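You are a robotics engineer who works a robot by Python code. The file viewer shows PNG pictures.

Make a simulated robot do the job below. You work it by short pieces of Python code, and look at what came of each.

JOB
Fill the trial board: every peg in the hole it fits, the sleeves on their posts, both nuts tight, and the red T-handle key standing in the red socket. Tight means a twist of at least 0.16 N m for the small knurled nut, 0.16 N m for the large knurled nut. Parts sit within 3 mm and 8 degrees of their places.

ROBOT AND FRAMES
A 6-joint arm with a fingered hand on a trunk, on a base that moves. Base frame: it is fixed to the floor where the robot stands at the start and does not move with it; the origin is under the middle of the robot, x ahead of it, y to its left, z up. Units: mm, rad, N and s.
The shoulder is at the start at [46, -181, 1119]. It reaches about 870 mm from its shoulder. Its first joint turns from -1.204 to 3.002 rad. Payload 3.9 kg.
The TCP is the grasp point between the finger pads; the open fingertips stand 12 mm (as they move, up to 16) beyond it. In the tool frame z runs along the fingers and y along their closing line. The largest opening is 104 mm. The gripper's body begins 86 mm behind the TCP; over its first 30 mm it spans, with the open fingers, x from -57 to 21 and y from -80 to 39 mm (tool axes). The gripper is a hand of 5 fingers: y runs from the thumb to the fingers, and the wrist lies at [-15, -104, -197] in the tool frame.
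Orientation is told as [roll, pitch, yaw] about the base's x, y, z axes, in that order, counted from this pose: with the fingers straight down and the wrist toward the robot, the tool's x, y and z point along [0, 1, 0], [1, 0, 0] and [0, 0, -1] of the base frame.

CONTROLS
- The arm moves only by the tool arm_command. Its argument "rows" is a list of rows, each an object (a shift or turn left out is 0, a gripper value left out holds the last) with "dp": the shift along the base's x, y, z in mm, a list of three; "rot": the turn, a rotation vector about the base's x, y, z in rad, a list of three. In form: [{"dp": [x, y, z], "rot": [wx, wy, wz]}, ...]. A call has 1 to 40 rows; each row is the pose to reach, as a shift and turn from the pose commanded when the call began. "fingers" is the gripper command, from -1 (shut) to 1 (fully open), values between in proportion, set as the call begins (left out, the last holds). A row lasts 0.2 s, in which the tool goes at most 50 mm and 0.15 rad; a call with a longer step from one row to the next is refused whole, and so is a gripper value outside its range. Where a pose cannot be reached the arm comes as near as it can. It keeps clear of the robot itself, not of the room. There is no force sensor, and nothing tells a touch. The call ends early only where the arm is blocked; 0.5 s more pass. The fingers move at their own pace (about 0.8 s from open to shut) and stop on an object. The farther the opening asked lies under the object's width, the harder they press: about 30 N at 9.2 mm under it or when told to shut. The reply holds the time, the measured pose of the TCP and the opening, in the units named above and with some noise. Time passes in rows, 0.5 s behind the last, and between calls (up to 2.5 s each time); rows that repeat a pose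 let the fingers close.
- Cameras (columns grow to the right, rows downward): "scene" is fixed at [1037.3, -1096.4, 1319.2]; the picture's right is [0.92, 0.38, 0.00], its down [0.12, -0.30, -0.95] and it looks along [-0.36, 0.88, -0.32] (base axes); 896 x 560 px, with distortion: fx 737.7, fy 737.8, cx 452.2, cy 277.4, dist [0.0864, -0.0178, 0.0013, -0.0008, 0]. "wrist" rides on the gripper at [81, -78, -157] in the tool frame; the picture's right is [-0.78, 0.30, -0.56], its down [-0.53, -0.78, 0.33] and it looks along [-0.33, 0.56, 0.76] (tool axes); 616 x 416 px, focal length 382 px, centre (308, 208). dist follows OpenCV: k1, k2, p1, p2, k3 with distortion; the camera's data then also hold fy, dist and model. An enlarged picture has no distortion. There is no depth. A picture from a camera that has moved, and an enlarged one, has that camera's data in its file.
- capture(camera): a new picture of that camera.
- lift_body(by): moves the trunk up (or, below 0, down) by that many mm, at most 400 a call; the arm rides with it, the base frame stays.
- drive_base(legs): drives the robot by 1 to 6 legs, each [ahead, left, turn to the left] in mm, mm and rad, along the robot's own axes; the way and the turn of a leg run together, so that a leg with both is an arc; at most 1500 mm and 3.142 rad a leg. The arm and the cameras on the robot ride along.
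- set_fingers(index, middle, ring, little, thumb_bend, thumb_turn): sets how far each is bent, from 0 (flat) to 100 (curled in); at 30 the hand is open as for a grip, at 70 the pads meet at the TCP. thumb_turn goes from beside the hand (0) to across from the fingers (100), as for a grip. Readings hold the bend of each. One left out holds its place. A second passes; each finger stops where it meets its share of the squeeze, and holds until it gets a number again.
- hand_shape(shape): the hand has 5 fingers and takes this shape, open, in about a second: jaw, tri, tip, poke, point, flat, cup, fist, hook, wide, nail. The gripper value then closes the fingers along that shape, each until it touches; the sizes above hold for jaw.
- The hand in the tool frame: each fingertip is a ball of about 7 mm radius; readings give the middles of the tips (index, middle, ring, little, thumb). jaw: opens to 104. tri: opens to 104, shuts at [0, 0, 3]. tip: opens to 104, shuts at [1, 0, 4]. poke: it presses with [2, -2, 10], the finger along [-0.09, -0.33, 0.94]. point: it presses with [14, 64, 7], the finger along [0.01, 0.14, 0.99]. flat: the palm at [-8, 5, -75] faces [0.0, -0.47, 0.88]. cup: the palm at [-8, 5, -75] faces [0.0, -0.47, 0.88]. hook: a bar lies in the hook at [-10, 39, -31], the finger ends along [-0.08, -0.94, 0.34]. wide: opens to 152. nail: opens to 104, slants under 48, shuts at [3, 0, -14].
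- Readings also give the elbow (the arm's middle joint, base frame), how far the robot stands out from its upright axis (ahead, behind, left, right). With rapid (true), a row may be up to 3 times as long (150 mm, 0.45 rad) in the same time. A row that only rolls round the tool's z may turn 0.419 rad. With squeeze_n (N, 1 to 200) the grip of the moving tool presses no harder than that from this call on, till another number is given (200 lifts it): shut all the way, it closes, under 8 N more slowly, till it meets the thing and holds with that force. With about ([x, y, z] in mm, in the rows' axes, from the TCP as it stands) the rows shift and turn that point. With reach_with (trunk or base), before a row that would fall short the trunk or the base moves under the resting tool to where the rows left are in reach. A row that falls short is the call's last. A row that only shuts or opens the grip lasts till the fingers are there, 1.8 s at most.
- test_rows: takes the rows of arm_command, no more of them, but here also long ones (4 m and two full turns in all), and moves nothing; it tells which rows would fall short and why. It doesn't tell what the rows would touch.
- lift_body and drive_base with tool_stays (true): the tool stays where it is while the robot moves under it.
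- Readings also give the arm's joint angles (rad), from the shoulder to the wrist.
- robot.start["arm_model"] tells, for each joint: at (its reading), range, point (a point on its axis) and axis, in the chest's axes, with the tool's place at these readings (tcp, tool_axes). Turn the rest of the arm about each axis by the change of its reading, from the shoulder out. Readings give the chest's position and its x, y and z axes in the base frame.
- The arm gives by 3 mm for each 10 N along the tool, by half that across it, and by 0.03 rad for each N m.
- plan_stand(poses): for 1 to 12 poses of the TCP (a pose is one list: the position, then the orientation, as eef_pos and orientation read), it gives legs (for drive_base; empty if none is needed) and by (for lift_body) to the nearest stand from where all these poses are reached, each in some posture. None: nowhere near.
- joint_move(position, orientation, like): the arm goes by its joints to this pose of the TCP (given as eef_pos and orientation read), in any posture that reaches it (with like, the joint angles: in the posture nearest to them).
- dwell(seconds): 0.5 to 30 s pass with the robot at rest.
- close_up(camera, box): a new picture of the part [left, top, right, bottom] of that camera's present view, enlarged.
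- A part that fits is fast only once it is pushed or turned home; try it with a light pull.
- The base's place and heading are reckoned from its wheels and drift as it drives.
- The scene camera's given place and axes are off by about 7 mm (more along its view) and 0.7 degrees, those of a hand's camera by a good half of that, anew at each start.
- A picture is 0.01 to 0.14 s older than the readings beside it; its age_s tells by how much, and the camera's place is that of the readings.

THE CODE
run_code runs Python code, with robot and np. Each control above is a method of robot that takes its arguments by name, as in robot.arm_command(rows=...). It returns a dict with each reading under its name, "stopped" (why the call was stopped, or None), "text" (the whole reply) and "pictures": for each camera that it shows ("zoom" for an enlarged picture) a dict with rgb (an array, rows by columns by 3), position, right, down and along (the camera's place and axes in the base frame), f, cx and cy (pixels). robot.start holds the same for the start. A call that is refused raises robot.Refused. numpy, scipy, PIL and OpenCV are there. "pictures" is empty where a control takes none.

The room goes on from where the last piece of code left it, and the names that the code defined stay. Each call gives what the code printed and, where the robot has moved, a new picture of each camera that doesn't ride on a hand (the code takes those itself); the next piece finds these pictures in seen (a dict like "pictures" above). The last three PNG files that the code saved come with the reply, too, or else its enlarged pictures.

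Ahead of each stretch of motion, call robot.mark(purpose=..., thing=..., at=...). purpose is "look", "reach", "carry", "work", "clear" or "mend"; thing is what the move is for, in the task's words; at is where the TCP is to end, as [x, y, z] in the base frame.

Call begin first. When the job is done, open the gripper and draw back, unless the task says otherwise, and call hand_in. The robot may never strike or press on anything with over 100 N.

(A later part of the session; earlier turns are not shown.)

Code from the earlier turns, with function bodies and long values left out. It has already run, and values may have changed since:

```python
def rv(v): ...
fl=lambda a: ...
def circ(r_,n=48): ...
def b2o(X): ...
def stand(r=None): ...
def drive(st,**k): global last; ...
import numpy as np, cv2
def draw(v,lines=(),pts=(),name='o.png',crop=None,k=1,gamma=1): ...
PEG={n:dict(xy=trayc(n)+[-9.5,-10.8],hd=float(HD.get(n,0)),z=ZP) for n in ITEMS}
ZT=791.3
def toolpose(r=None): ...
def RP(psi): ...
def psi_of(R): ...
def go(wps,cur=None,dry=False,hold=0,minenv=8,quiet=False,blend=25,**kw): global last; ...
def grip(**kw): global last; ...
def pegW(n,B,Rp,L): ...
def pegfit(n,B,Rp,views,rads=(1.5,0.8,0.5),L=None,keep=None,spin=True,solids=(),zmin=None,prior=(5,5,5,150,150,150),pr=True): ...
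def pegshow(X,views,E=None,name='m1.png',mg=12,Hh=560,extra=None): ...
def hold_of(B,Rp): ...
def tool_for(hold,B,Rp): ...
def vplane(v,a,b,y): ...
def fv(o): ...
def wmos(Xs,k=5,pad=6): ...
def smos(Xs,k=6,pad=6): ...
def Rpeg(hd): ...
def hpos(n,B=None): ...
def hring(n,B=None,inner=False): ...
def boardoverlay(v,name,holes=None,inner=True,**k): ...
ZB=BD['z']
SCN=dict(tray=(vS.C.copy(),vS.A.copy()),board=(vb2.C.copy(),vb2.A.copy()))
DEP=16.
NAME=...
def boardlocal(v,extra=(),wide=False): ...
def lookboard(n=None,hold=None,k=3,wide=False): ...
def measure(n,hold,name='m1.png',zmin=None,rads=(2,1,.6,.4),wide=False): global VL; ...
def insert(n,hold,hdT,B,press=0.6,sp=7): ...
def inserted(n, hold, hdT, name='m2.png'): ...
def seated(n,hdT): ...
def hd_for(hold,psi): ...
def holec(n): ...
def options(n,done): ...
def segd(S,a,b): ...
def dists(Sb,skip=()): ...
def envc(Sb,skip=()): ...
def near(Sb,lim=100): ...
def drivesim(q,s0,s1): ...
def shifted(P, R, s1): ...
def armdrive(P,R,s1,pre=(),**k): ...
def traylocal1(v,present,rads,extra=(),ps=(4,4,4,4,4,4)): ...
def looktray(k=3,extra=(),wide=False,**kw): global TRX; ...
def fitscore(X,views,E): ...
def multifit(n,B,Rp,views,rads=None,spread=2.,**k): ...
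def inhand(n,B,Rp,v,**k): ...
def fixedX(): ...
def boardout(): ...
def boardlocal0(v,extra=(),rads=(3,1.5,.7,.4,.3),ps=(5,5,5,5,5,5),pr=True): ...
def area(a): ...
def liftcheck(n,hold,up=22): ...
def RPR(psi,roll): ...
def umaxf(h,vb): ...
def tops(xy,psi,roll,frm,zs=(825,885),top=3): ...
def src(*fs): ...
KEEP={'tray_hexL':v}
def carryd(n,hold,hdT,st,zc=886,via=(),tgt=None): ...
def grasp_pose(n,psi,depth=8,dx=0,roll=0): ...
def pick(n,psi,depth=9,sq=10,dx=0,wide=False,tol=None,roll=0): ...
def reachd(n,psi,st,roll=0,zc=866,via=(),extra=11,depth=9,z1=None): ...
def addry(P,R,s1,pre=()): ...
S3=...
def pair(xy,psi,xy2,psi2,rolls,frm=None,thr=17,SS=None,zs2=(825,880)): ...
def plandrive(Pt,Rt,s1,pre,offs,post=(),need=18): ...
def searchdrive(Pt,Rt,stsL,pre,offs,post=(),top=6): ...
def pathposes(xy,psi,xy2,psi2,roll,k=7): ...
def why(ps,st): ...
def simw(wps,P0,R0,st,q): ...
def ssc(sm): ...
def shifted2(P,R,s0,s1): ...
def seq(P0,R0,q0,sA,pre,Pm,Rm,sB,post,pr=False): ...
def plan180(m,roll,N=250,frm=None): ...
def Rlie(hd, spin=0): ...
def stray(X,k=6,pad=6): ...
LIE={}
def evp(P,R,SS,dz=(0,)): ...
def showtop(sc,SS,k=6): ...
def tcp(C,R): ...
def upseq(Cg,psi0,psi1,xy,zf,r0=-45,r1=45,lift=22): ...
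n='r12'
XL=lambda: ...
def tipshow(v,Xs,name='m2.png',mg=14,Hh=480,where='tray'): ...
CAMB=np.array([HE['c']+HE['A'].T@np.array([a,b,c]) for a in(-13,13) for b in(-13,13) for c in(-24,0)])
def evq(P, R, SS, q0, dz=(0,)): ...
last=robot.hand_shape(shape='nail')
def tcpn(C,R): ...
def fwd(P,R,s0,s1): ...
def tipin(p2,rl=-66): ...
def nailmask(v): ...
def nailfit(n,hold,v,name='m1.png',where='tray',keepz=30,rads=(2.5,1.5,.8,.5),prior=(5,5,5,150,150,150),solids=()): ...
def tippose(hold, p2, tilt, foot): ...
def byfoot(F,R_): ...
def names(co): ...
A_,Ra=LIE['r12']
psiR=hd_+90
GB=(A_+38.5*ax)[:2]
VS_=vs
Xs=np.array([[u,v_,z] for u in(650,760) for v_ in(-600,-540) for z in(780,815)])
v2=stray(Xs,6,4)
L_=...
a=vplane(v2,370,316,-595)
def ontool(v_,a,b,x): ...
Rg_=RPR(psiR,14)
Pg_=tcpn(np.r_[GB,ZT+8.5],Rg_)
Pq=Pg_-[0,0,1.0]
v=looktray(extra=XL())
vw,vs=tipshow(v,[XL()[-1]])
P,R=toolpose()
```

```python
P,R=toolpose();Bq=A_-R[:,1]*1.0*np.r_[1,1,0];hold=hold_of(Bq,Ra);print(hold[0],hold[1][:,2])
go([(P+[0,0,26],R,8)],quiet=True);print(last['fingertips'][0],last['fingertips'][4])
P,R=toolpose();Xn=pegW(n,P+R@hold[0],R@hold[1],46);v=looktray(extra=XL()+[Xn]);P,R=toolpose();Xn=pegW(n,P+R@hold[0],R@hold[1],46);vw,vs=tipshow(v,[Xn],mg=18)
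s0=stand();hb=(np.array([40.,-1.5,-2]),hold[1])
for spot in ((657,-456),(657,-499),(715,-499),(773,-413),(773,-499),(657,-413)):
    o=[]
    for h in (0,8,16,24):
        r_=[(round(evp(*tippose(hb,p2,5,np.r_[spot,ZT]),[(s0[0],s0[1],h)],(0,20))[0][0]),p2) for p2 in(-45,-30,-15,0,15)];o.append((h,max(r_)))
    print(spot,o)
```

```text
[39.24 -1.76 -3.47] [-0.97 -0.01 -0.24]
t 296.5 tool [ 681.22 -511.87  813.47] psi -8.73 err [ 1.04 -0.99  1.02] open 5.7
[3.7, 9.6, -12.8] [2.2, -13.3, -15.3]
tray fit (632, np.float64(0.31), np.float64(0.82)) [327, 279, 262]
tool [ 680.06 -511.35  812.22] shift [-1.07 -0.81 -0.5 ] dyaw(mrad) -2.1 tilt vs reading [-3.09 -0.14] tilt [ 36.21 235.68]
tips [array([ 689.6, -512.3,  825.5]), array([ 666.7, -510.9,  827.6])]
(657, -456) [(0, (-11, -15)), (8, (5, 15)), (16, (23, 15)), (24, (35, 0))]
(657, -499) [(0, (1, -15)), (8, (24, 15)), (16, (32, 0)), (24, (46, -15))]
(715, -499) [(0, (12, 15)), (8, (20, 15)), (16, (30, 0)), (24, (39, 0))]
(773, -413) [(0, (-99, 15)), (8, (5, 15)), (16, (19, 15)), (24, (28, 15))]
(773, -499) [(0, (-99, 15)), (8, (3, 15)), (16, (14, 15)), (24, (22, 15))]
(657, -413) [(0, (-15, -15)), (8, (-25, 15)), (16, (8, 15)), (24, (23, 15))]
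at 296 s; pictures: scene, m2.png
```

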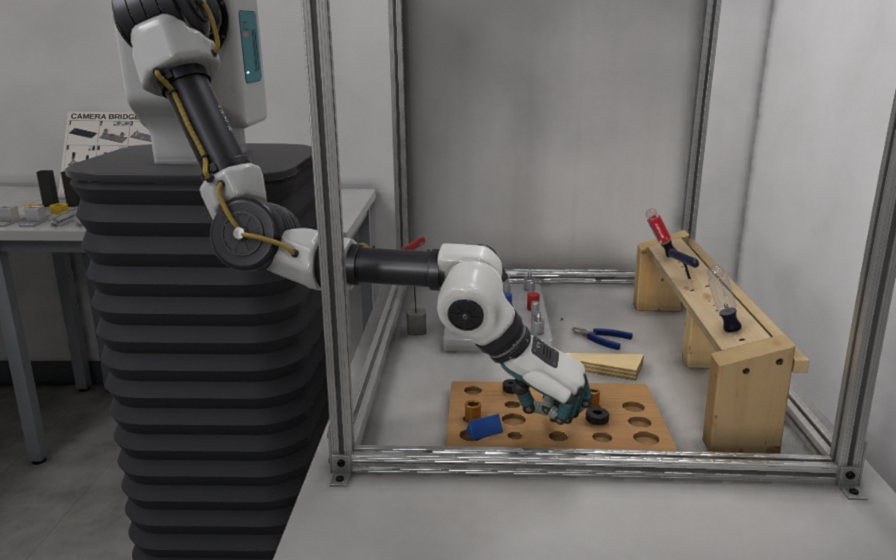

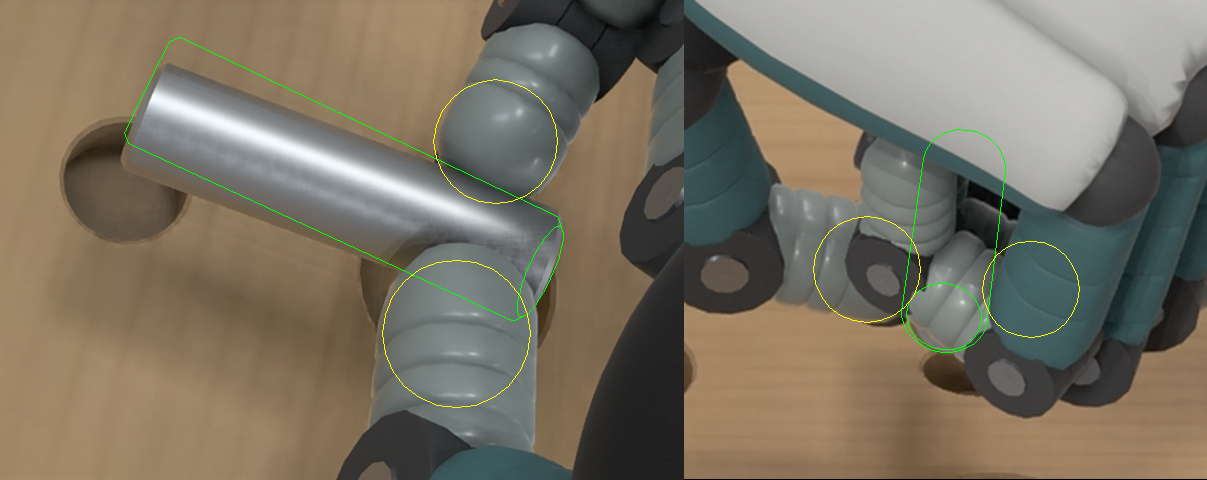

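```python
del LIE['r12']
hold=(hold[0]+[0,-3,0.5],rv(np.array([0,0,-.08]))@hold[1])
spot=np.array([657.3,-499]);s0=stand()
Rm=RPR(-18,-30);Pm=tcpn(np.r_[spot,848],Rm)
sts=[(s0[0],s0[1],h) for h in(-1,5,11,17,22)];print(evp(Pm,Rm,sts)[0].round())
for p2,rl in ((-55,0),(-45,-10),(-20,-25)): print('regrip',p2,rl,evp(tcpn(np.r_[spot,831],RPR(p2,rl)),RPR(p2,rl),sts[-1:],(0,40))[0].round())
assert evp(Pm,Rm,sts)[0].min()>18
go([(Pm,Rm)])
drive((s0[0],s0[1]+5,22),tool_stays=True)
P,R=toolpose();Xn=pegW(n,P+R@hold[0],R@hold[1],46);v=looktray(extra=XL()+[Xn],wide=True)
B,Rp,hold=nailfit(n,hold,v,keepz=28)
```

```text
[-6. 18. 40. 65. 70.]
regrip -55 0 [35.]
regrip -45 -10 [47.]
regrip -20 -25 [54.]
Traceback (most recent call last):
  File "code197", line 8, in <module>
    assert evp(Pm,Rm,sts)[0].min()>18
           ^^^^^^^^^^^^^^^^^^^^^^^^^^
AssertionError
at 296 s; pictures: none, as the robot has not moved
```

```python
cand=[]
for p2 in (-35,-25,-15,-5):
    for rl in (0,-8,-16,-24):
        for dxy in ((0,0),(20,-5)):
            R_=RPR(p2,rl);P_=tcpn(np.r_[spot+dxy,848],R_);s=evp(P_,R_,sts)[0];cand.append((round(s.min()),p2,rl,dxy))
cand.sort(reverse=True);print(cand[:8])
```

```text
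[(20, -25, -8, (20, -5)), (19, -15, -16, (20, -5)), (19, -25, -8, (0, 0)), (19, -35, -8, (20, -5)), (16, -25, -16, (20, -5)), (16, -35, 0, (0, 0)), (16, -35, -16, (20, -5)), (16, -35, -24, (20, -5))]
at 296 s; pictures: none, as the robot has not moved
```

```python
Rm=RPR(-20,-12);Pm=tcpn(np.r_[spot+[12,-3],846],Rm);print(evp(Pm,Rm,sts)[0].round())
go([(Pm,Rm)])
drive((s0[0],s0[1]+5,22),tool_stays=True)
P,R=toolpose();Xn=pegW(n,P+R@hold[0],R@hold[1],46);v=looktray(extra=XL()+[Xn],wide=True)
B,Rp,hold=nailfit(n,hold,v,keepz=28)
```

```text
[20. 41. 67. 52. 25.]
6 rows {'err': np.float64(0.0), 'env': 41, 'near': {}, 'bellows': 10, 'smin': 76, 'lim': np.float64(0.54), 'q': array([ 0.36,  0.14,  0.  ,  1.22, -0.27, -1.02,  0.33])} every row is in reach
t 298.2 tool [ 666.37 -507.81  832.27] psi -20.08 err [-1.56 -0.   -0.27] open 5.7
stand [ 131.55 -132.9    21.69] t 301.9
tray fit (696, np.float64(0.36), np.float64(0.85)) [433, 426, 422, 409, 408, 297, 290, 271, 228]
tool [ 667.88 -506.73  834.03] shift [2.6  2.62 0.43] dyaw(mrad) 3.6 tilt vs reading [-3.32  3.99] tilt [ -68.43 -194.47]
peg [ 674.61 -470.04  827.36] axis [-162.56 -932.32] hd 41.41 n [181, 14] med [0.42, 1.35] sd [0.03 0.05 0.09 6.75 6.95 1.3 ]
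hold [37.38 -6.14 -0.91] axis in tool [-0.98  0.16 -0.13] angle from tool z 82.6
at 302 s; pictures: scene, m1.png
```

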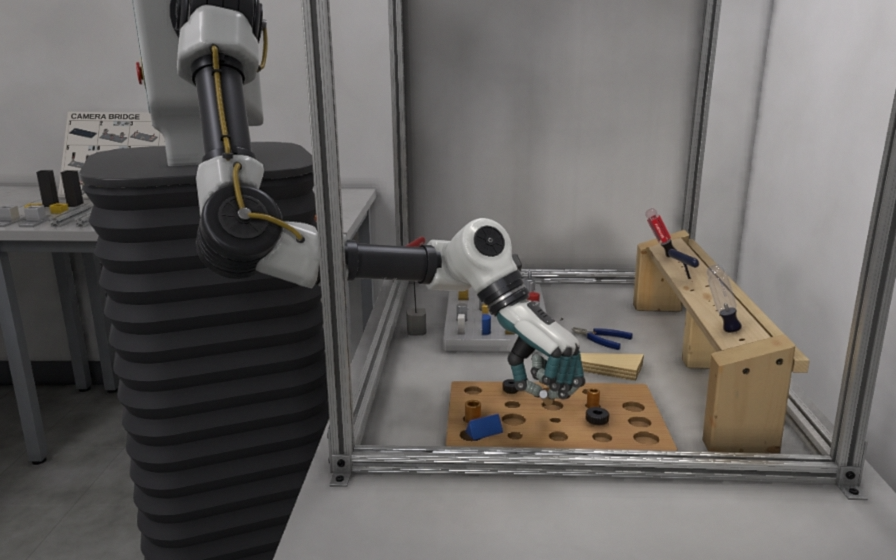

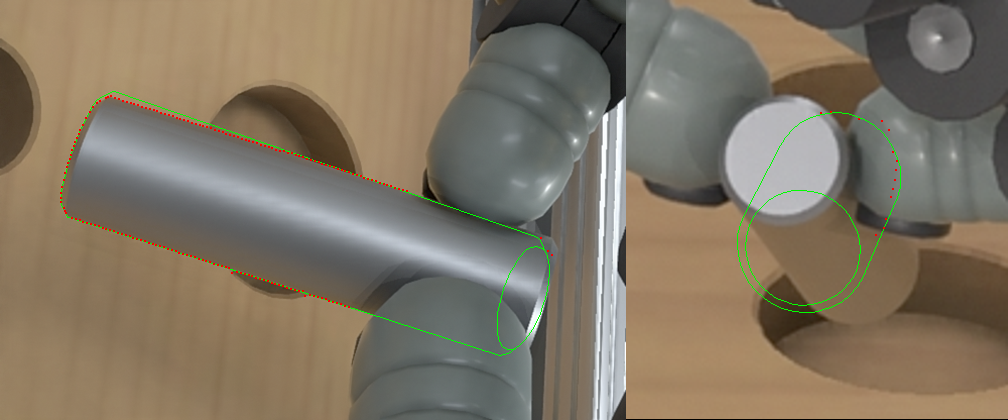

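```python
def droopfit(n,v,angs,yaws=(-6,0,6),name='m1.png',where='tray',Cp=None,lp=39,keepz=46,spin=None,solids=()):
    P,R=toolpose();ft=np.array(last['fingertips'],float);c=(ft[0]+ft[4])/2 if Cp is None else Cp
    big=np.array([P+R@(c+[a,0,b]) for a,b in((48,-8),(40,40),(-10,48),(-14,-10))])
    big=np.vstack([big+R[:,1]*12,big-R[:,1]*12]);vw=wmos(big,4,4);vw.C,vw.A=v.C.copy(),v.A.copy();nailmask(vw);vs=smos(big,6,4);vs.C,vs.A=[a.copy() for a in SCN[where]]
    def ks(Y0,m):
        ok=Y0[:,2]<keepz
        for t,r_ in((ft[0],8),(ft[4],10)): ok&=np.linalg.norm(m-vs.pr(P+R@t),axis=1)>r_*vs.ppm(P)
        return ok
    res=[]
    for an in angs:
        for yw in yaws:
            d=np.array([np.sin(np.radians(an)),np.sin(np.radians(yw)),np.cos(np.radians(an))]);d/=np.linalg.norm(d);z=-d;x=np.cross([0,1.,0],z);x/=np.linalg.norm(x);Rh=np.c_[x,np.cross(z,x),z]
            o=pegfit(n,P+R@(c+d*lp+[0,0,1.]),R@Rh,[vw,vs],rads=(3,1.8,1,.6),keep=[None,ks],spin=False,pr=False,solids=solids);res.append((fitscore(o[2],[vw,vs],o[3]),an,yw)+o[:2])
    res.sort(key=lambda a:-a[0]);print([(round(a[0]),a[1],a[2]) for a in res[:6]])
    B,Rp,X,E=pegfit(n,res[0][3],res[0][4],[vw,vs],rads=(.6,.4),keep=[None,ks],spin=False,solids=solids);pegshow(X,[vw,vs],E,name,Hh=420,mg=10);h=hold_of(B,Rp)
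    z=h[1][:,2];t=(c-h[0])@z;print('hold',h[0],'axis',z,'angle',round(np.degrees(np.arctan2(-z[0],-z[2])),1),'pinch at',round(t,1),'axis minus tips',h[0]+t*z-c);return B,Rp,h
B,Rp,hold=droopfit(n,v,(35,42,50,58,66))
```

```text
[(140, 58, 0), (140, 58, -6), (139, 66, -6), (128, 50, 6), (112, 42, 6), (101, 66, 0)]
peg [ 676.35 -474.48  820.25] axis [-236.84 -743.66] hd -112.85 n [146, 35] med [0.29, 0.21] sd [0.02 0.04 0.04 2.63 2.32 1.5 ]
hold [35.31 -3.03  6.78] axis [-0.89  0.03 -0.45] angle 62.9 pinch at 38.2 axis minus tips [-1.81 -0.11  3.53]
at 302 s; pictures: m1.png
```

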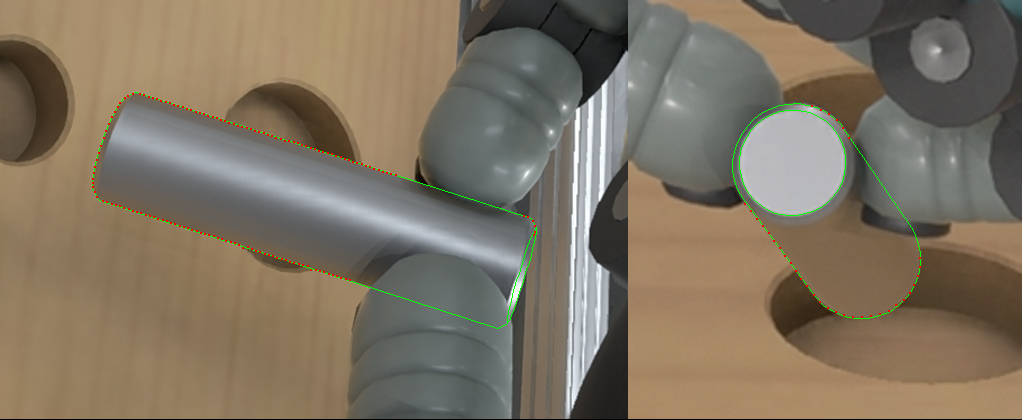

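```python
T=tippose(hold,-20,3,np.r_[spot,ZT+4.5]);print(T[0],(T[0]+CAMB@T[1].T).min(0))
go([(T[0]+[0,0,10],T[1]),T+(8,)],blend=6)
P,R=toolpose();Xn=pegW(n,P+R@hold[0],R@hold[1],46);v=looktray(extra=XL()+[Xn])
B,Rp,hold=droopfit(n,v,(52,58,63),yaws=(-4,2));print(B-np.r_[spot,ZT])
```

```text
[ 655.07 -510.77  831.99] [ 622.37 -318.88  825.25]
9 rows {'err': np.float64(0.0), 'env': 33, 'near': {'postR': (33, 2)}, 'bellows': 36, 'smin': 80, 'lim': np.float64(0.69), 'q': array([ 0.16,  0.29,  0.  ,  1.03, -0.94, -1.3 ,  0.65])} every row is in reach
t 304.9 tool [ 655.72 -509.84  833.4 ] psi -20.04 err [0.65 0.93 1.41] open 5.7
tray fit (477, np.float64(0.31), np.float64(0.73)) [287, 286, 286]
tool [ 654.9  -510.47  832.09] shift [-0.36 -0.4   0.25] dyaw(mrad) 0.4 tilt vs reading [-0.64  4.03] tilt [-285.67 -819.7 ]
[(163, 58, 2), (163, 52, 2), (163, 63, 2), (163, 58, -4), (163, 63, -4), (162, 52, -4)]
peg [ 658.06 -497.81  798.05] axis [-42.3  -90.36] hd -110.31 n [145, 74] med [0.23, 0.29] sd [0.01 0.09 0.02 5.68 0.84 1.5 ]
hold [35.93 -2.45  5.7 ] axis [-0.91  0.02 -0.41] angle 65.8 pinch at 37.8 axis minus tips [-2.18  0.65  4.9 ]
[0.76 1.19 4.59]
at 305 s; pictures: scene, m1.png
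```

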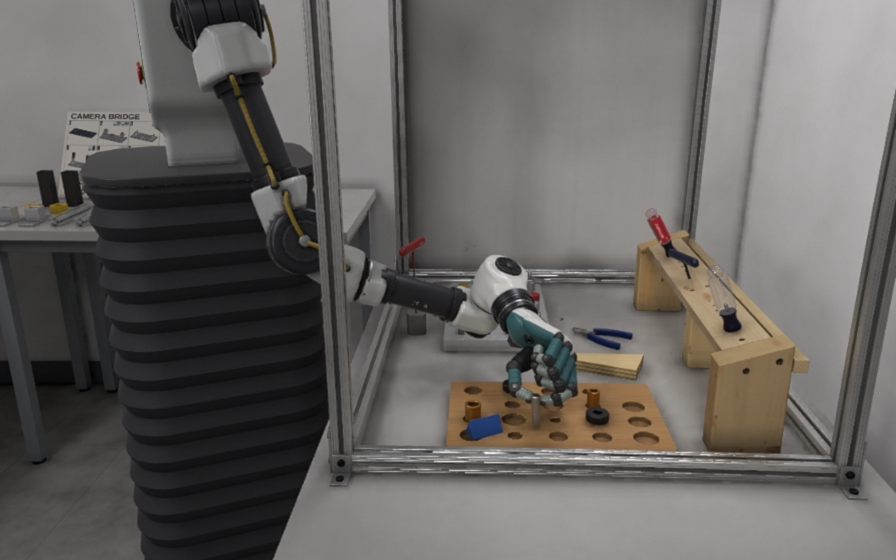

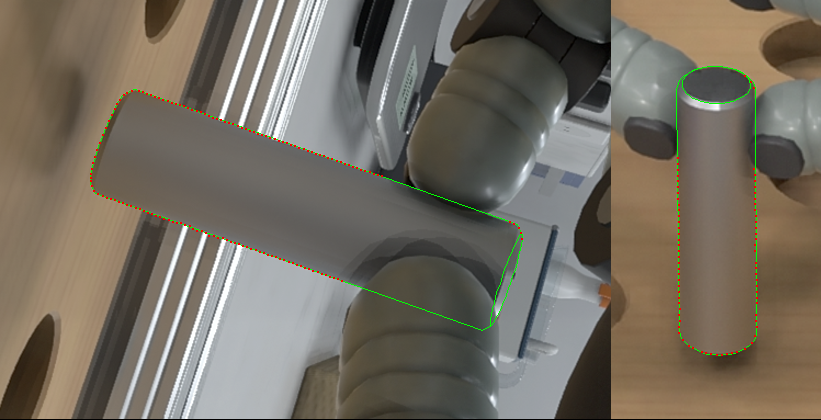

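```python
T=tippose(hold,-20,-1.0,np.r_[B[:2],ZT-0.5]);print(T[0],(T[0]+CAMB@T[1].T).min(0))
go([(T[0]+[0,0,3],T[1],10),T+(2.5,)],blend=1,quiet=True)
P,R=toolpose();Xn=pegW(n,P+R@hold[0],R@hold[1],46);v=looktray(extra=XL()+[Xn])
B,Rp,h3=droopfit(n,v,(62,66),yaws=(-1,2));print(B-np.r_[spot,ZT],'lean deg',np.degrees(Rp[:2,2]))
```

```text
[ 656.57 -506.75  828.27] [ 623.68 -315.82  799.49]
t 306.2 tool [ 657.47 -507.63  828.24] psi -19.97 err [ 0.9  -0.88 -0.03] open 6.2
tray fit (402, np.float64(0.3), np.float64(0.79)) [249, 248, 246]
tool [ 657.56 -506.86  829.25] shift [0.25 1.04 0.62] dyaw(mrad) 0.7 tilt vs reading [-3.39  2.91] tilt [-307.85 -866.27]
[(126, 62, -1), (126, 62, 2), (116, 66, -1), (115, 66, 2)]
peg [ 659.99 -497.34  793.29] axis [-2.07 42.1 ] hd -110.14 n [144, 73] med [0.34, 0.37] sd [0.02 0.15 0.03 8.88 1.05 1.5 ]
hold [36.86 -1.66  5.3 ] axis [-0.9   0.   -0.43] angle 64.4 pinch at 38.6 axis minus tips [-1.59  0.7   3.32]
[ 2.69  1.66 -0.17] lean deg [-0.12  2.41]
at 306 s; pictures: scene, m1.png
```

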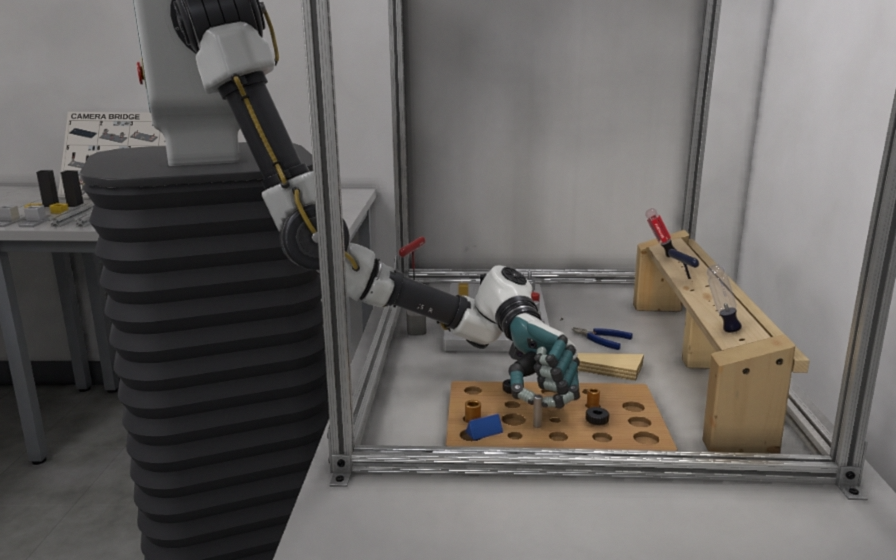

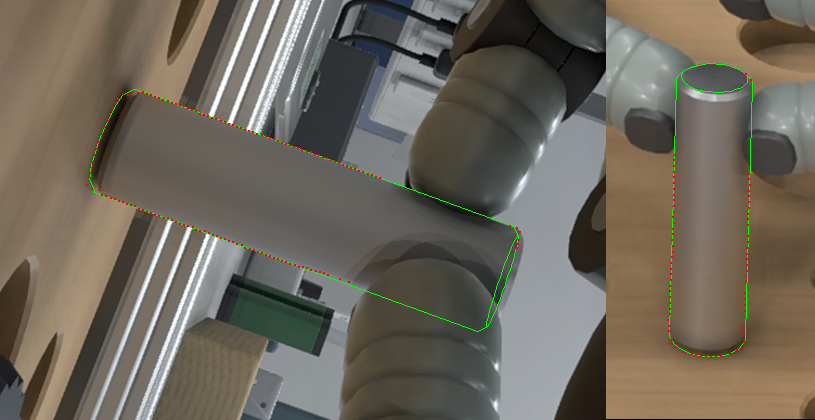

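```python
P,R=toolpose();go([(P-[0,0,.8],R,2)],quiet=True)
grip(fingers=fv(26))
Xn=pegW(n,np.r_[B[:2],ZT],np.eye(3),46);v=looktray(extra=XL()+[Xn])
vw=wmos(Xn,5,14);vw.C,vw.A=v.C.copy(),v.A.copy();nailmask(vw);vs=stray(Xn,6,8)
B,Rp,X,E=pegfit(n,np.r_[B[:2],ZT],np.eye(3),[vw,vs],rads=(2,1.2,.8,.5),spin=False,prior=(3,3,.1,2,2,150));pegshow(X,[vw,vs],E,'m1.png',Hh=420,mg=12)
```

```text
t 306.6 tool [ 657.47 -506.39  828.36] psi -19.93 err [-0.09  0.47 -0.09] open 6.3
t 307.8 open 26.6 [71.0, 93.0, 96.0, 96.0, 50.0, 100.0] [[1.8, 20.1, -12.7], [-7.9, -4.3, -47.9], [3.2, -20.5, -15.3]] None
tray fit (394, np.float64(0.33), np.float64(0.77)) [243, 242, 242]
tool [ 657.56 -507.14  827.86] shift [-0.09 -0.82 -0.84] dyaw(mrad) -2.3 tilt vs reading [-2.16  3.32] tilt [-307.06 -866.04]
peg [ 659.68 -496.66  793.35] axis [-1.39  0.21] hd -0.0 n [253, 107] med [0.28, 0.43] sd [0.01 0.07 0.01 1.75 0.37 1.5 ]
at 308 s; pictures: scene, m1.png
```

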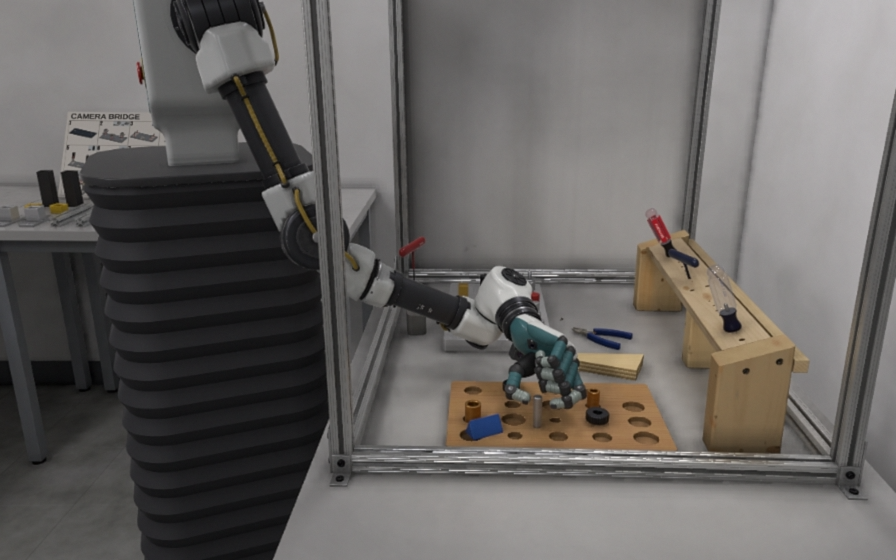

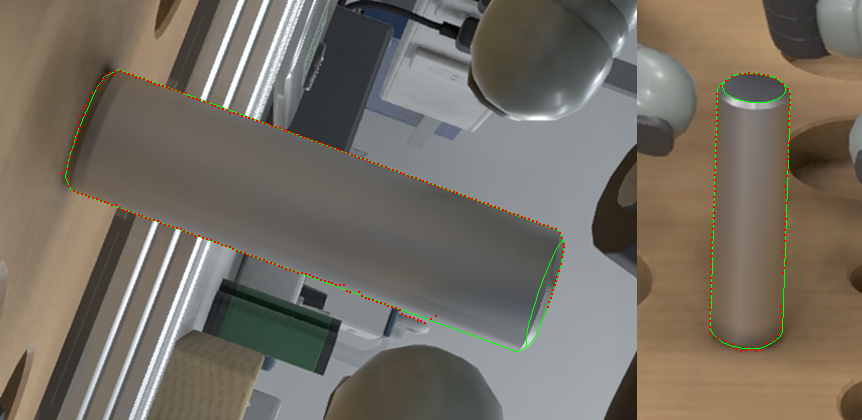

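```python
PEG[n].update(xy=B[:2].copy(),z=ZT+46)
s,q=evp(tcpn(np.r_[hpos(n),824.4],RPR(50,-8)),RPR(50,-8),S3,(0,55));print('place 50',showtop(s,S3,6))
s,q=evp(tcpn(np.r_[hpos(n),824.4],RPR(35,-8)),RPR(35,-8),S3,(0,55));print('place 35',showtop(s,S3,6))
CN=np.array([2.7,-1.0,-14.4])
Cc=np.r_[B[:2],ZT+38];psi=-42;Rg_=RPR(psi,-8);Pg_=tcpn(Cc,Rg_)
go([(tcpn(Cc+[0,0,.5],RPR(-27,-46)),RPR(-27,-46)),(tcpn(Cc+[0,0,.5],RPR(-35,-27)),RPR(-35,-27)),(Pg_,Rg_,20)],blend=8,hold=1)
Xn=pegW(n,np.r_[B[:2],ZT],np.eye(3),46);v=looktray(extra=XL()+[Xn]);P,R=toolpose()
vw=wmos(Xn,5,14);vw.C,vw.A=v.C.copy(),v.A.copy();nailmask(vw);vs=stray(Xn,6,8)
B,Rp,X,E=pegfit(n,np.r_[B[:2],ZT],np.eye(3),[vw],rads=(2,1.2,.8,.5),spin=False,prior=(3,3,.05,1,1,150))
tipshow(v,[X]);print('peg at pinch, tool axes',R.T@(np.r_[B[:2],ZT+38]-P),last['fingertips'][0],last['fingertips'][4])
```

```text
place 50 ([([120, 20, 60], 15), ([40, 0, 60], 15), ([60, 0, 60], 15), ([80, 0, 60], 15), ([100, 0, 60], 15), ([40, -20, 60], 15)], 0)
place 35 ([([40, -40, 55], 31), ([60, 80, 40], 31), ([20, 80, 40], 31), ([120, -20, 60], 31), ([20, -60, 55], 31), ([20, -40, 55], 31)], 181)
15 rows {'err': np.float64(0.0), 'env': 57, 'near': {}, 'bellows': 32, 'smin': 72, 'lim': np.float64(0.64), 'q': array([-0.08,  0.56,  0.  ,  1.48, -0.09, -1.26,  1.18])} every row is in reach
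t 311.0 tool [ 656.78 -501.16  818.02] psi -42.23 err [-0.51 -0.35  0.45] open 26.6
tray fit (614, np.float64(0.33), np.float64(0.86)) [404, 403, 337]
tool [ 657.06 -500.41  817.14] shift [-0.05  0.93 -0.7 ] dyaw(mrad) 4.9 tilt vs reading [-0.6   3.19] tilt [ -96.94 -105.18]
peg [ 659.6  -496.58  793.31] axis [0.1  2.01] hd -0.01 n [199] med [0.32] sd [0.01 0.04 0.04 0.67 0.44 1.5 ]
tips [array([ 674.4, -511.2,  829.5]), array([ 645.4, -482.7,  831.8])]
peg at pinch, tool axes [  2.48  -0.67 -14.82] [1.8, 20.1, -12.7] [3.2, -20.5, -15.3]
at 311 s; pictures: scene, m2.png
```

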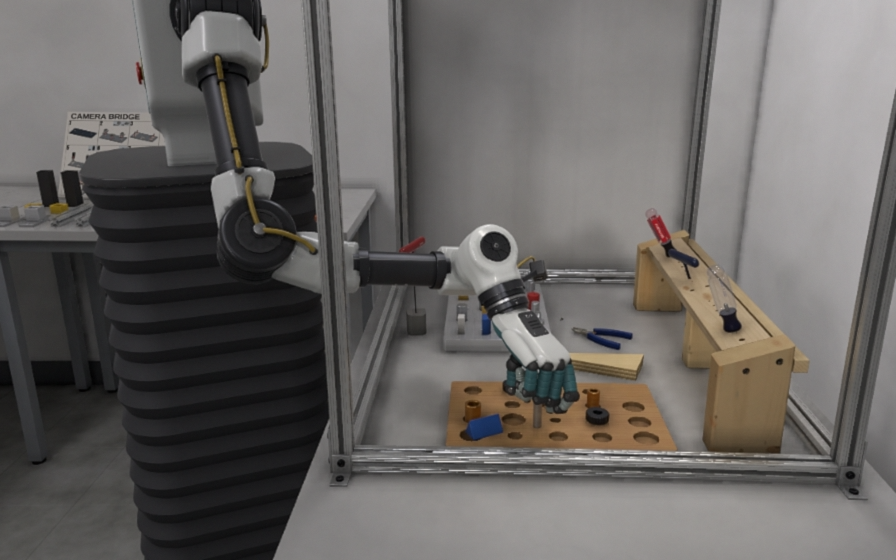

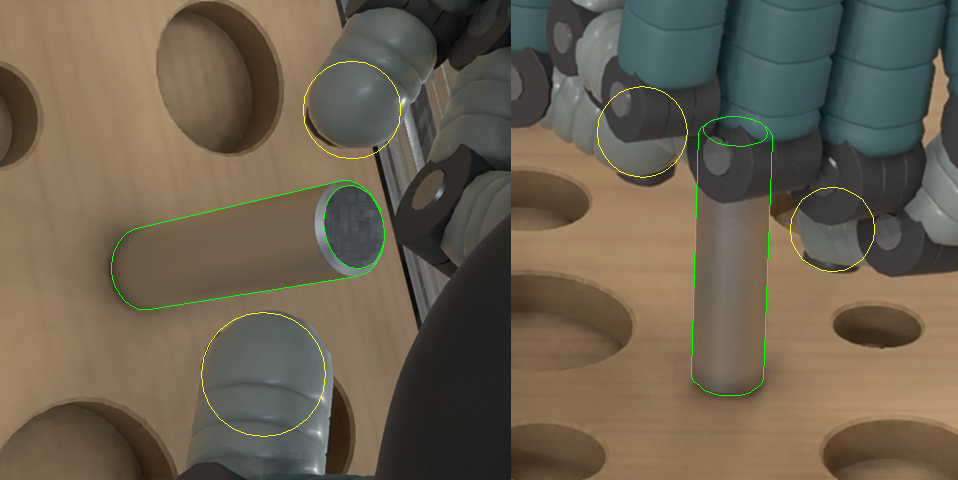

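```python
hold=hold_of(B,np.eye(3));grip(fingers=-1,squeeze_n=6)
P,R=toolpose();robot.mark(purpose='carry',thing=NAME[n],at=fl(b2o(np.r_[hpos(n),810])))
go([(P+[0,0,16],R,8)],quiet=True)
P,R=toolpose();Xn=pegW(n,P+R@hold[0],R@hold[1],46);v=looktray(extra=XL()+[Xn])
B,Rp,hold=droopfit(n,v,(8,),yaws=(-3,0,3),keepz=28,lp=38)
P,R=toolpose();q0=np.array(last['joint angles']);s0=stand();res=[]
for ps in (35,40):
    hd=ps-psi_of(R)+np.degrees(np.arctan2(Rp[1,0],Rp[0,0]));Tt=tool_for(hold,np.r_[hpos(n),ZB+6],Rpeg(hd))
    for sB in ((60,80,40),(80,60,45),(100,20,52),(100,60,45),(110,0,56)):
        for off in ((0,0),(40,0)):
            sc,o=seq(P,R,q0,s0,[(np.r_[P[:2],868],R)],np.r_[Tt[0][:2]+off,872],Tt[1],sB,[(Tt[0]+[0,0,25],Tt[1]),(Tt[0]-[0,0,22],Tt[1])]);res.append((round(sc),ps,sB,off))
res.sort(reverse=True);print(res[:8])
```

```text
t 312.7 open 5.9 [75.0, 96.0, 98.0, 99.0, 50.0, 100.0] [[3.9, 8.5, -13.7], [-8.0, -3.8, -52.8], [2.1, -15.0, -14.4]] None
t 313.8 tool [ 657.11 -499.53  832.62] psi -41.95 err [ 0.37  0.39 -0.8 ] open 5.5
tray fit (638, np.float64(0.28), np.float64(0.88)) [430, 429, 426]
tool [ 656.63 -500.42  832.97] shift [-0.19  0.43 -0.46] dyaw(mrad) -2.2 tilt vs reading [0.7 3.2] tilt [ -97.18 -105.94]
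[(130, 8, -3), (130, 8, 3), (130, 8, 0)]
peg [ 656.59 -493.96  809.26] axis [ 26.66 -38.17] hd -132.14 n [80, 66] med [0.16, 0.16] sd [0.02 0.03 0.03 1.57 0.98 1.5 ]
hold [ 8.09 -4.41 22.78] axis [-0.15  0.05 -0.99] angle 8.8 pinch at 36.7 axis minus tips [-0.65  0.58  0.13]
[(26, 35, (60, 80, 40), (40, 0)), (24, 35, (80, 60, 45), (40, 0)), (23, 35, (100, 20, 52), (40, 0)), (22, 35, (100, 60, 45), (40, 0)), (21, 40, (110, 0, 56), (40, 0)), (21, 40, (100, 60, 45), (40, 0)), (21, 40, (100, 20, 52), (40, 0)), (21, 40, (80, 60, 45), (40, 0))]
at 314 s; pictures: scene, m1.png
```

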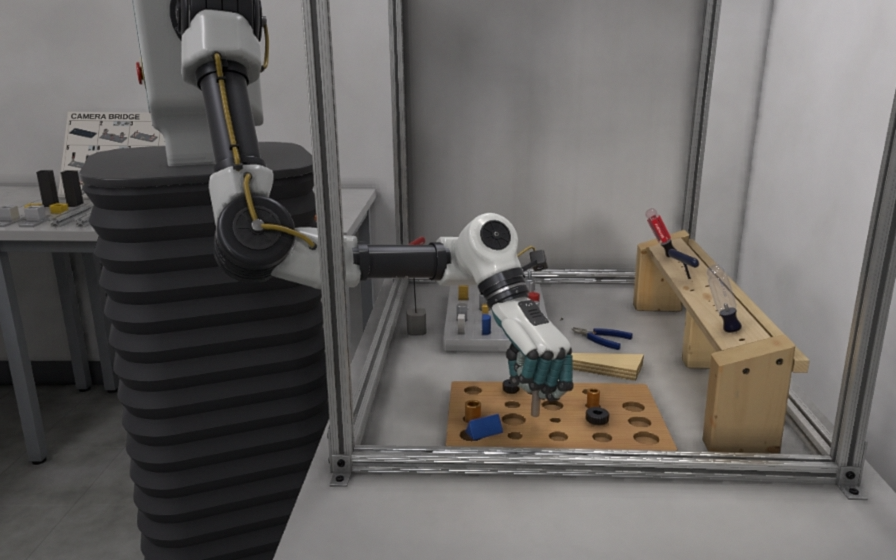

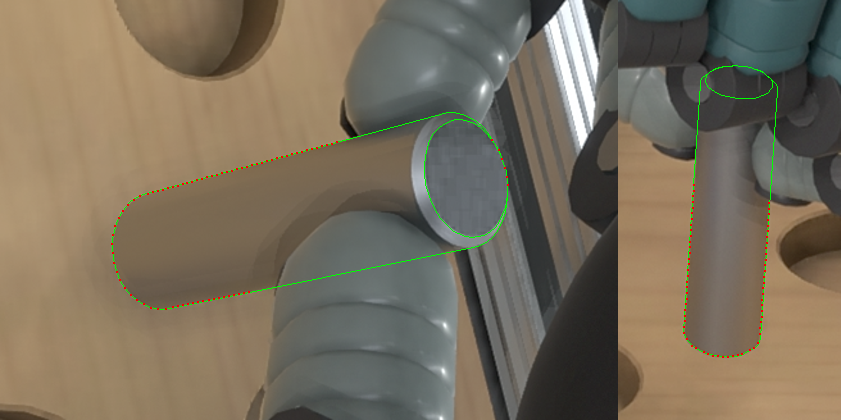

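```python
area('board');P,R=toolpose();ps=35;hdT=ps-psi_of(R)+np.degrees(np.arctan2(Rp[1,0],Rp[0,0]));Tt=tool_for(hold,np.r_[hpos(n),ZB+6],Rpeg(hdT))
armdrive(np.r_[Tt[0][:2]+[38,0],872],Tt[1],(60,80,40),pre=[(np.r_[P[:2],868],R)])
v=lookboard(n,hold,wide=True);boardoverlay(v,'m2.png',k=.6);KEEP['board_r12']=v
B,Rp,hold=droopfit(n,v,(9,),yaws=(-3,0),keepz=28,lp=37,where='board');print(B-np.r_[hpos(n),ZB])
```

```text
11 rows {'err': np.float64(0.0), 'env': 40, 'near': {}, 'bellows': 67, 'smin': 78, 'lim': np.float64(0.52), 'q': array([-0.25,  0.44,  0.  ,  1.99,  0.1 , -1.07,  0.28])} every row is in reach
drive (25, {'keyh': (25, 8)}, 98, 94, array([[ 623., -327.,  872.],
       [ 589.,   47.,  872.]]))
t 316.4 tool [ 623.61 -326.53  870.96] psi 17.11 err [ 0.77  0.25 -1.04] open 5.4
stand [63.31 76.91 39.85] t 318.8
board fit n 235 med 0.33 in 0.78 score 122
scores [123, 122, 122, 122, 122, 122, 122, 122, 122, 122, 122, 122, 122, 121, 121, 119]
tool [587.07  45.46 872.64] shift [-0.66  0.22  1.86] dyaw(mrad) 3.3 tilt vs reading [-2.09 -0.43] tilt [ 124.32 -101.98]
[(97, 9, 0), (95, 9, -3)]
peg [581.74  46.78 848.35] axis [-2.17 -2.77] hd -54.98 n [80, 42] med [0.07, 0.27] sd [0.04 0.02 0.06 1.21 1.51 1.5 ]
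hold [ 7.78 -4.69 23.19] axis [-0.15  0.04 -0.99] angle 8.9 pinch at 37.4 axis minus tips [-1.02  0.15  0.16]
[36.29 -1.8  45.94]
at 319 s; pictures: scene, m2.png, m1.png
```

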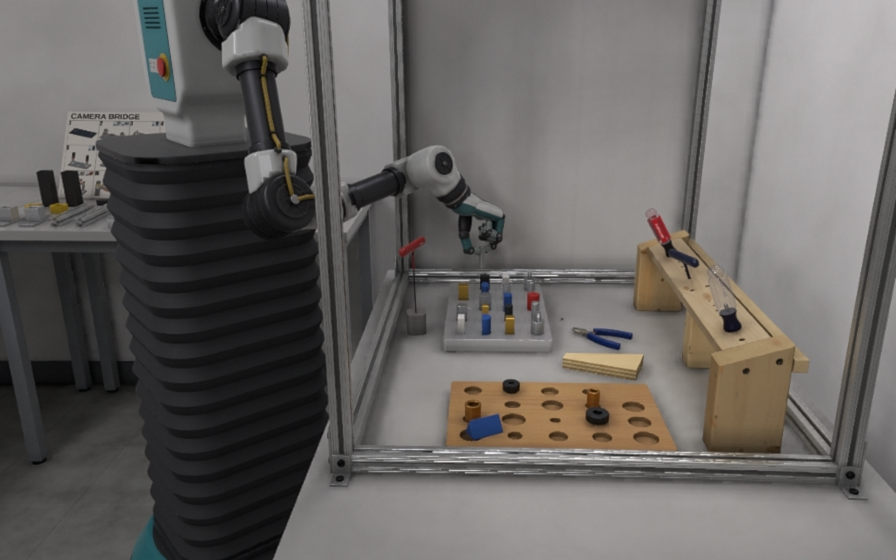

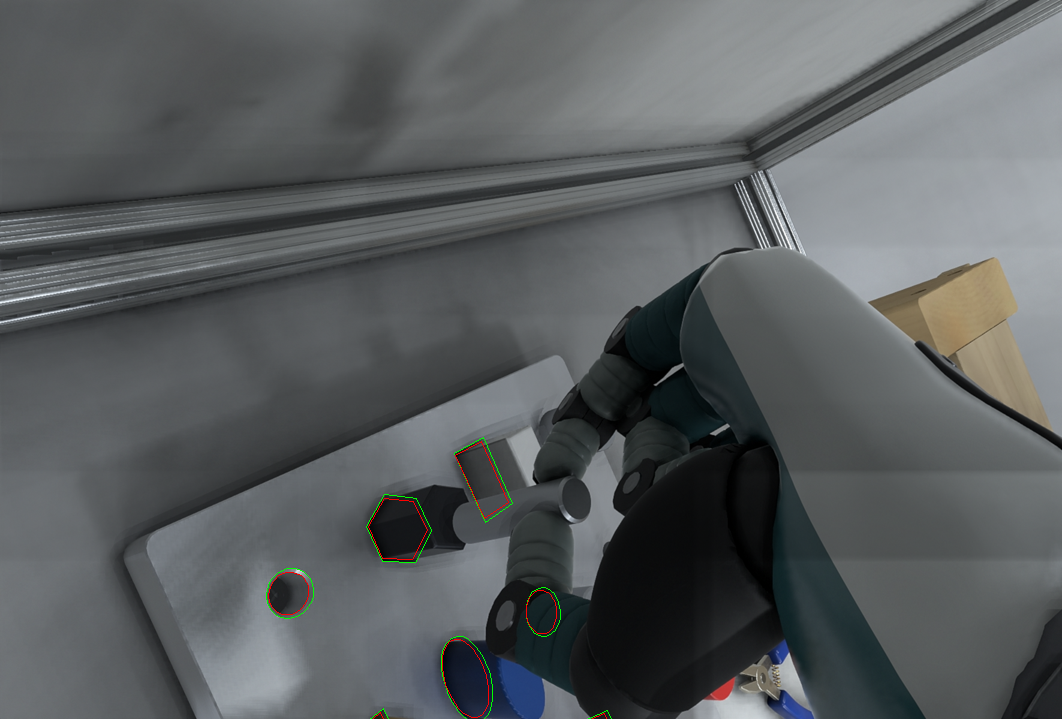

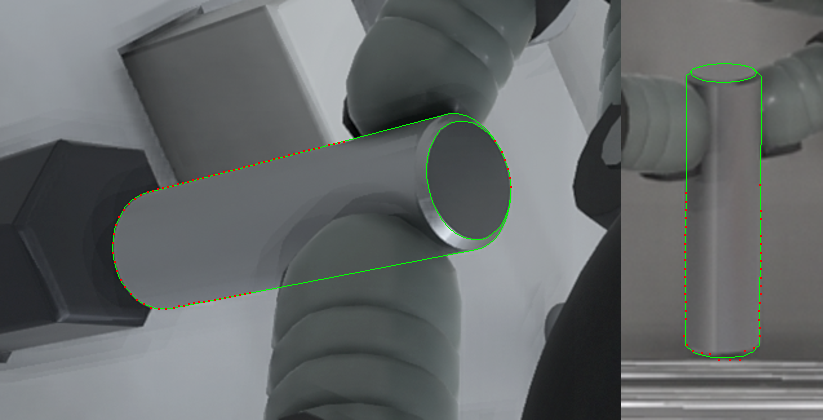

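```python
Tt=tool_for(hold,np.r_[hpos(n),ZB+5],Rpeg(hdT))
go([(Tt[0]+[0,0,40],Tt[1],25),Tt+(14,)],hold=1,blend=15)
v=lookboard(n,hold);P,R=toolpose();B=P+R@hold[0];print(B-np.r_[hpos(n),ZB])
X=pegW(n,B,R@hold[1],46);vw=wmos(X,5,14);vw.C,vw.A=v.C.copy(),v.A.copy()
pegshow(X,[vw,smos(X,6)],None,'m1.png',Hh=500,mg=12,extra=lambda v_:[(v_.pr(np.r_[hring(n),hring(n)[:1]]),'cyan')])
```

```text
6 rows {'err': np.float64(0.0), 'env': 37, 'near': {'keyh': (37, 7)}, 'bellows': 35, 'smin': 79, 'lim': np.float64(0.45), 'q': array([-0.32,  0.29,  0.  ,  1.95, -0.03, -0.98,  0.23])} every row is in reach
t 320.1 tool [552.85  45.8  833.22] psi 35.0 err [ 2.02 -1.53  1.53] open 5.5
board fit n 114 med 0.37 in 0.89 score 53
scores [54, 53, 53, 53, 53, 38, 38, 38, 36, 29]
tool [551.04  45.83 832.31] shift [-0.33 -0.22 -1.44] dyaw(mrad) 2.4 tilt vs reading [-1.91 -1.75] tilt [ 125.09 -101.88]
[ 0.24 -1.45  5.62]
at 320 s; pictures: scene, m1.png
```

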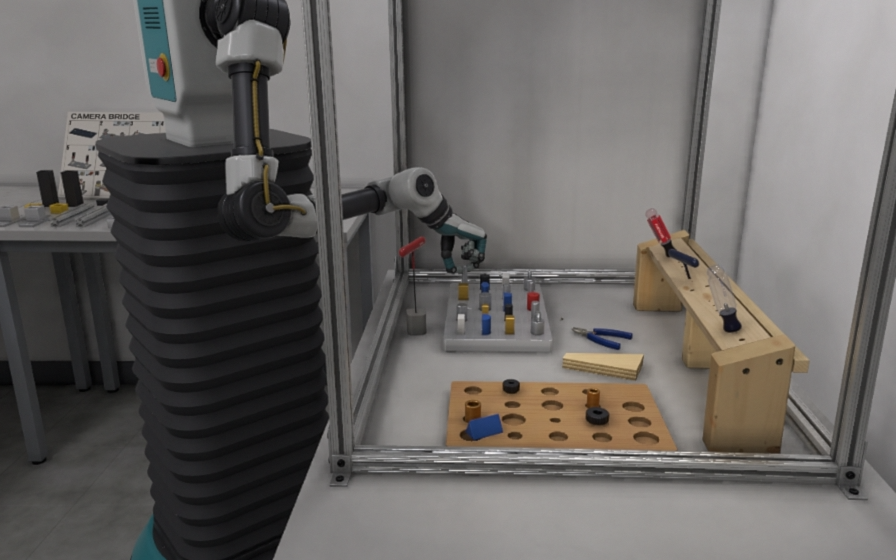

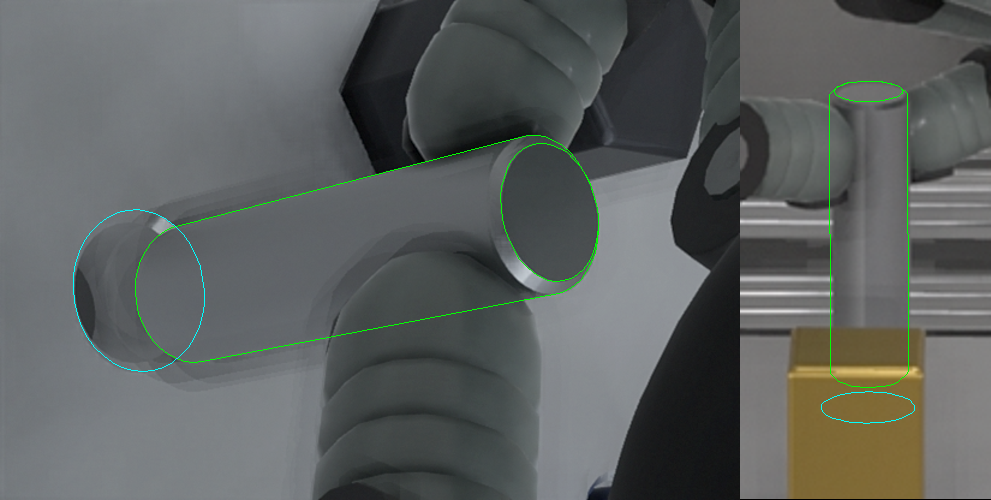

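```python
Ta=tool_for(hold,np.r_[hpos(n),ZB+3.2],Rpeg(hdT));Tb=tool_for(hold,np.r_[hpos(n),ZB-4],Rpeg(hdT))
robot.mark(purpose='work',thing=NAME[n],at=fl(b2o(Tb[0]-[0,0,12])))
go([Ta+(3,),Tb+(3,)],blend=1,quiet=True)
v=lookboard(n,hold);P,R=toolpose();B=P+R@hold[0];print(B-np.r_[hpos(n),ZB])
X=pegW(n,B,R@hold[1],46);vw=wmos(X,5,14);vw.C,vw.A=v.C.copy(),v.A.copy()
pegshow(X,[vw,smos(X,6)],None,'m1.png',Hh=420,mg=10,extra=lambda v_:[(v_.pr(np.r_[hring(n),hring(n)[:1]]),'cyan')])
```

```text
t 321.4 tool [550.42  47.36 822.38] psi 35.14 err [-0.41  0.04 -0.31] open 5.7
board fit n 77 med 0.14 in 0.77 score 46
scores [46, 46, 45, 45, 44, 33, 32, 31, 30, 29]
tool [550.22  48.13 822.36] shift [-0.79  0.35  0.98] dyaw(mrad) 0.8 tilt vs reading [-0.7  -1.45] tilt [124.   -99.69]
[-0.6   0.88 -4.33]
at 321 s; pictures: scene, m1.png
```

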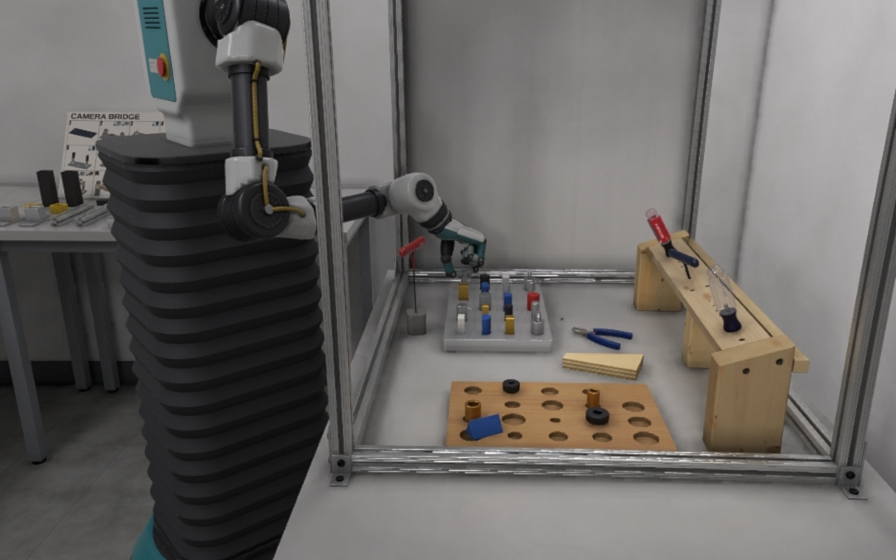

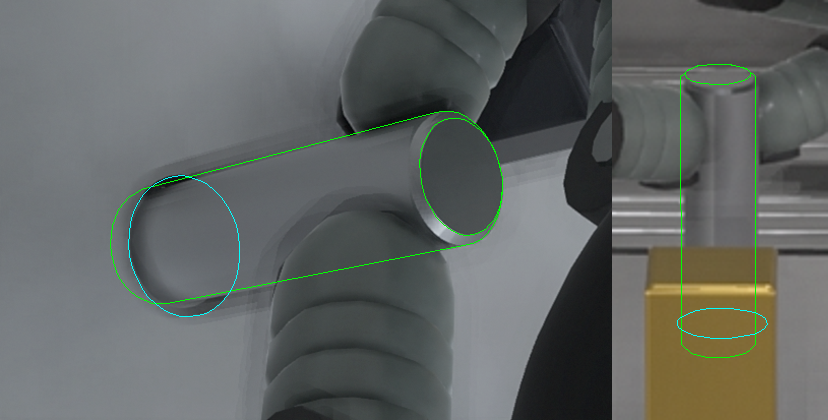

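```python
P,R=toolpose();go([(P-[0,0,11.4],R,5)],quiet=True)
X=pegW(n,np.r_[hpos(n),ZB-DEP],np.eye(3),46);P,R=toolpose();pegshow(X,[smos(X,7)],None,'m1.png',Hh=360,mg=14)
At,Rt_=LIE['tri'];axt=Rt_[:,2]*[1,1,0];GT=(At+5.5*axt)[:2]
S10=np.array([(u,v_,h) for u in(0,20,40,60,80,100,120,138) for v_ in range(-220,41,20) for h in range(0,61,5) if u<=umaxf(h,v_)]);print(len(S10))
R1=RPR(-56,0);s1,_=evp(tcpn(np.r_[GT,800],R1),R1,S10,(0,40));print('pick',showtop(s1,S10,3))
ht=(np.array([43.5,-1,-14.5]),np.c_[[0,0,-1.],[0,-1,0],[-1,0,0]]);print(np.linalg.det(ht[1]))
SL=PEG['slL']['xy']
for p2 in (-50,-35,-20,-5,10):
    T=tippose(ht,p2,9,np.r_[SL,818.5]);s2,_=evp(*T,S10,(0,20));R3=RP(p2-30);s3,_=evp(np.r_[SL,857],R3,S10,(0,35));cb=T[0]+CAMB@T[1].T
    print(p2,'cam',cb.min(0).round(),cb.max(0).round(),'up',round(s2.max()),'regrip',round(s3.max()),'all',showtop(np.minimum(np.minimum(s1,s2),s3),S10,4))
```

```text
t 322.5 tool [551.61  48.66 811.35] psi 35.07 err [1.39 0.53 0.4 ] open 5.7
1456
pick ([([100, -100, 10], 73), ([60, -120, 15], 72), ([100, -80, 10], 72)], 586)
1.0
-50 cam [ 621. -327.  783.] [ 661. -295.  823.] up 36 regrip 70 all ([([138, -120, 20], 32), ([138, -100, 20], 29), ([138, -140, 20], 27), ([120, -140, 25], 25)], 10)
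-35 cam [ 578. -314.  783.] [ 613. -283.  823.] up 55 regrip 73 all ([([120, -60, 15], 37), ([138, -20, 10], 35), ([100, -100, 20], 35), ([80, -140, 25], 33)], 69)
-20 cam [ 529. -316.  783.] [ 568. -282.  823.] up 32 regrip 74 all ([([80, 0, 15], 31), ([40, -100, 20], 31), ([20, -200, 30], 31), ([100, 40, 10], 31)], 155)
-5 cam [ 482. -331.  783.] [ 523. -291.  823.] up 7 regrip 75 all ([([20, -40, 0], -2), ([0, 20, 15], -2), ([0, -60, 5], -2), ([40, 40, 5], -2)], 0)
10 cam [ 442. -356.  783.] [ 482. -313.  823.] up 8 regrip 59 all ([([40, 40, 5], -1), ([60, 40, 0], -1), ([20, 40, 15], -2), ([20, 40, 20], -2)], 0)
at 322 s; pictures: scene, m1.png
```

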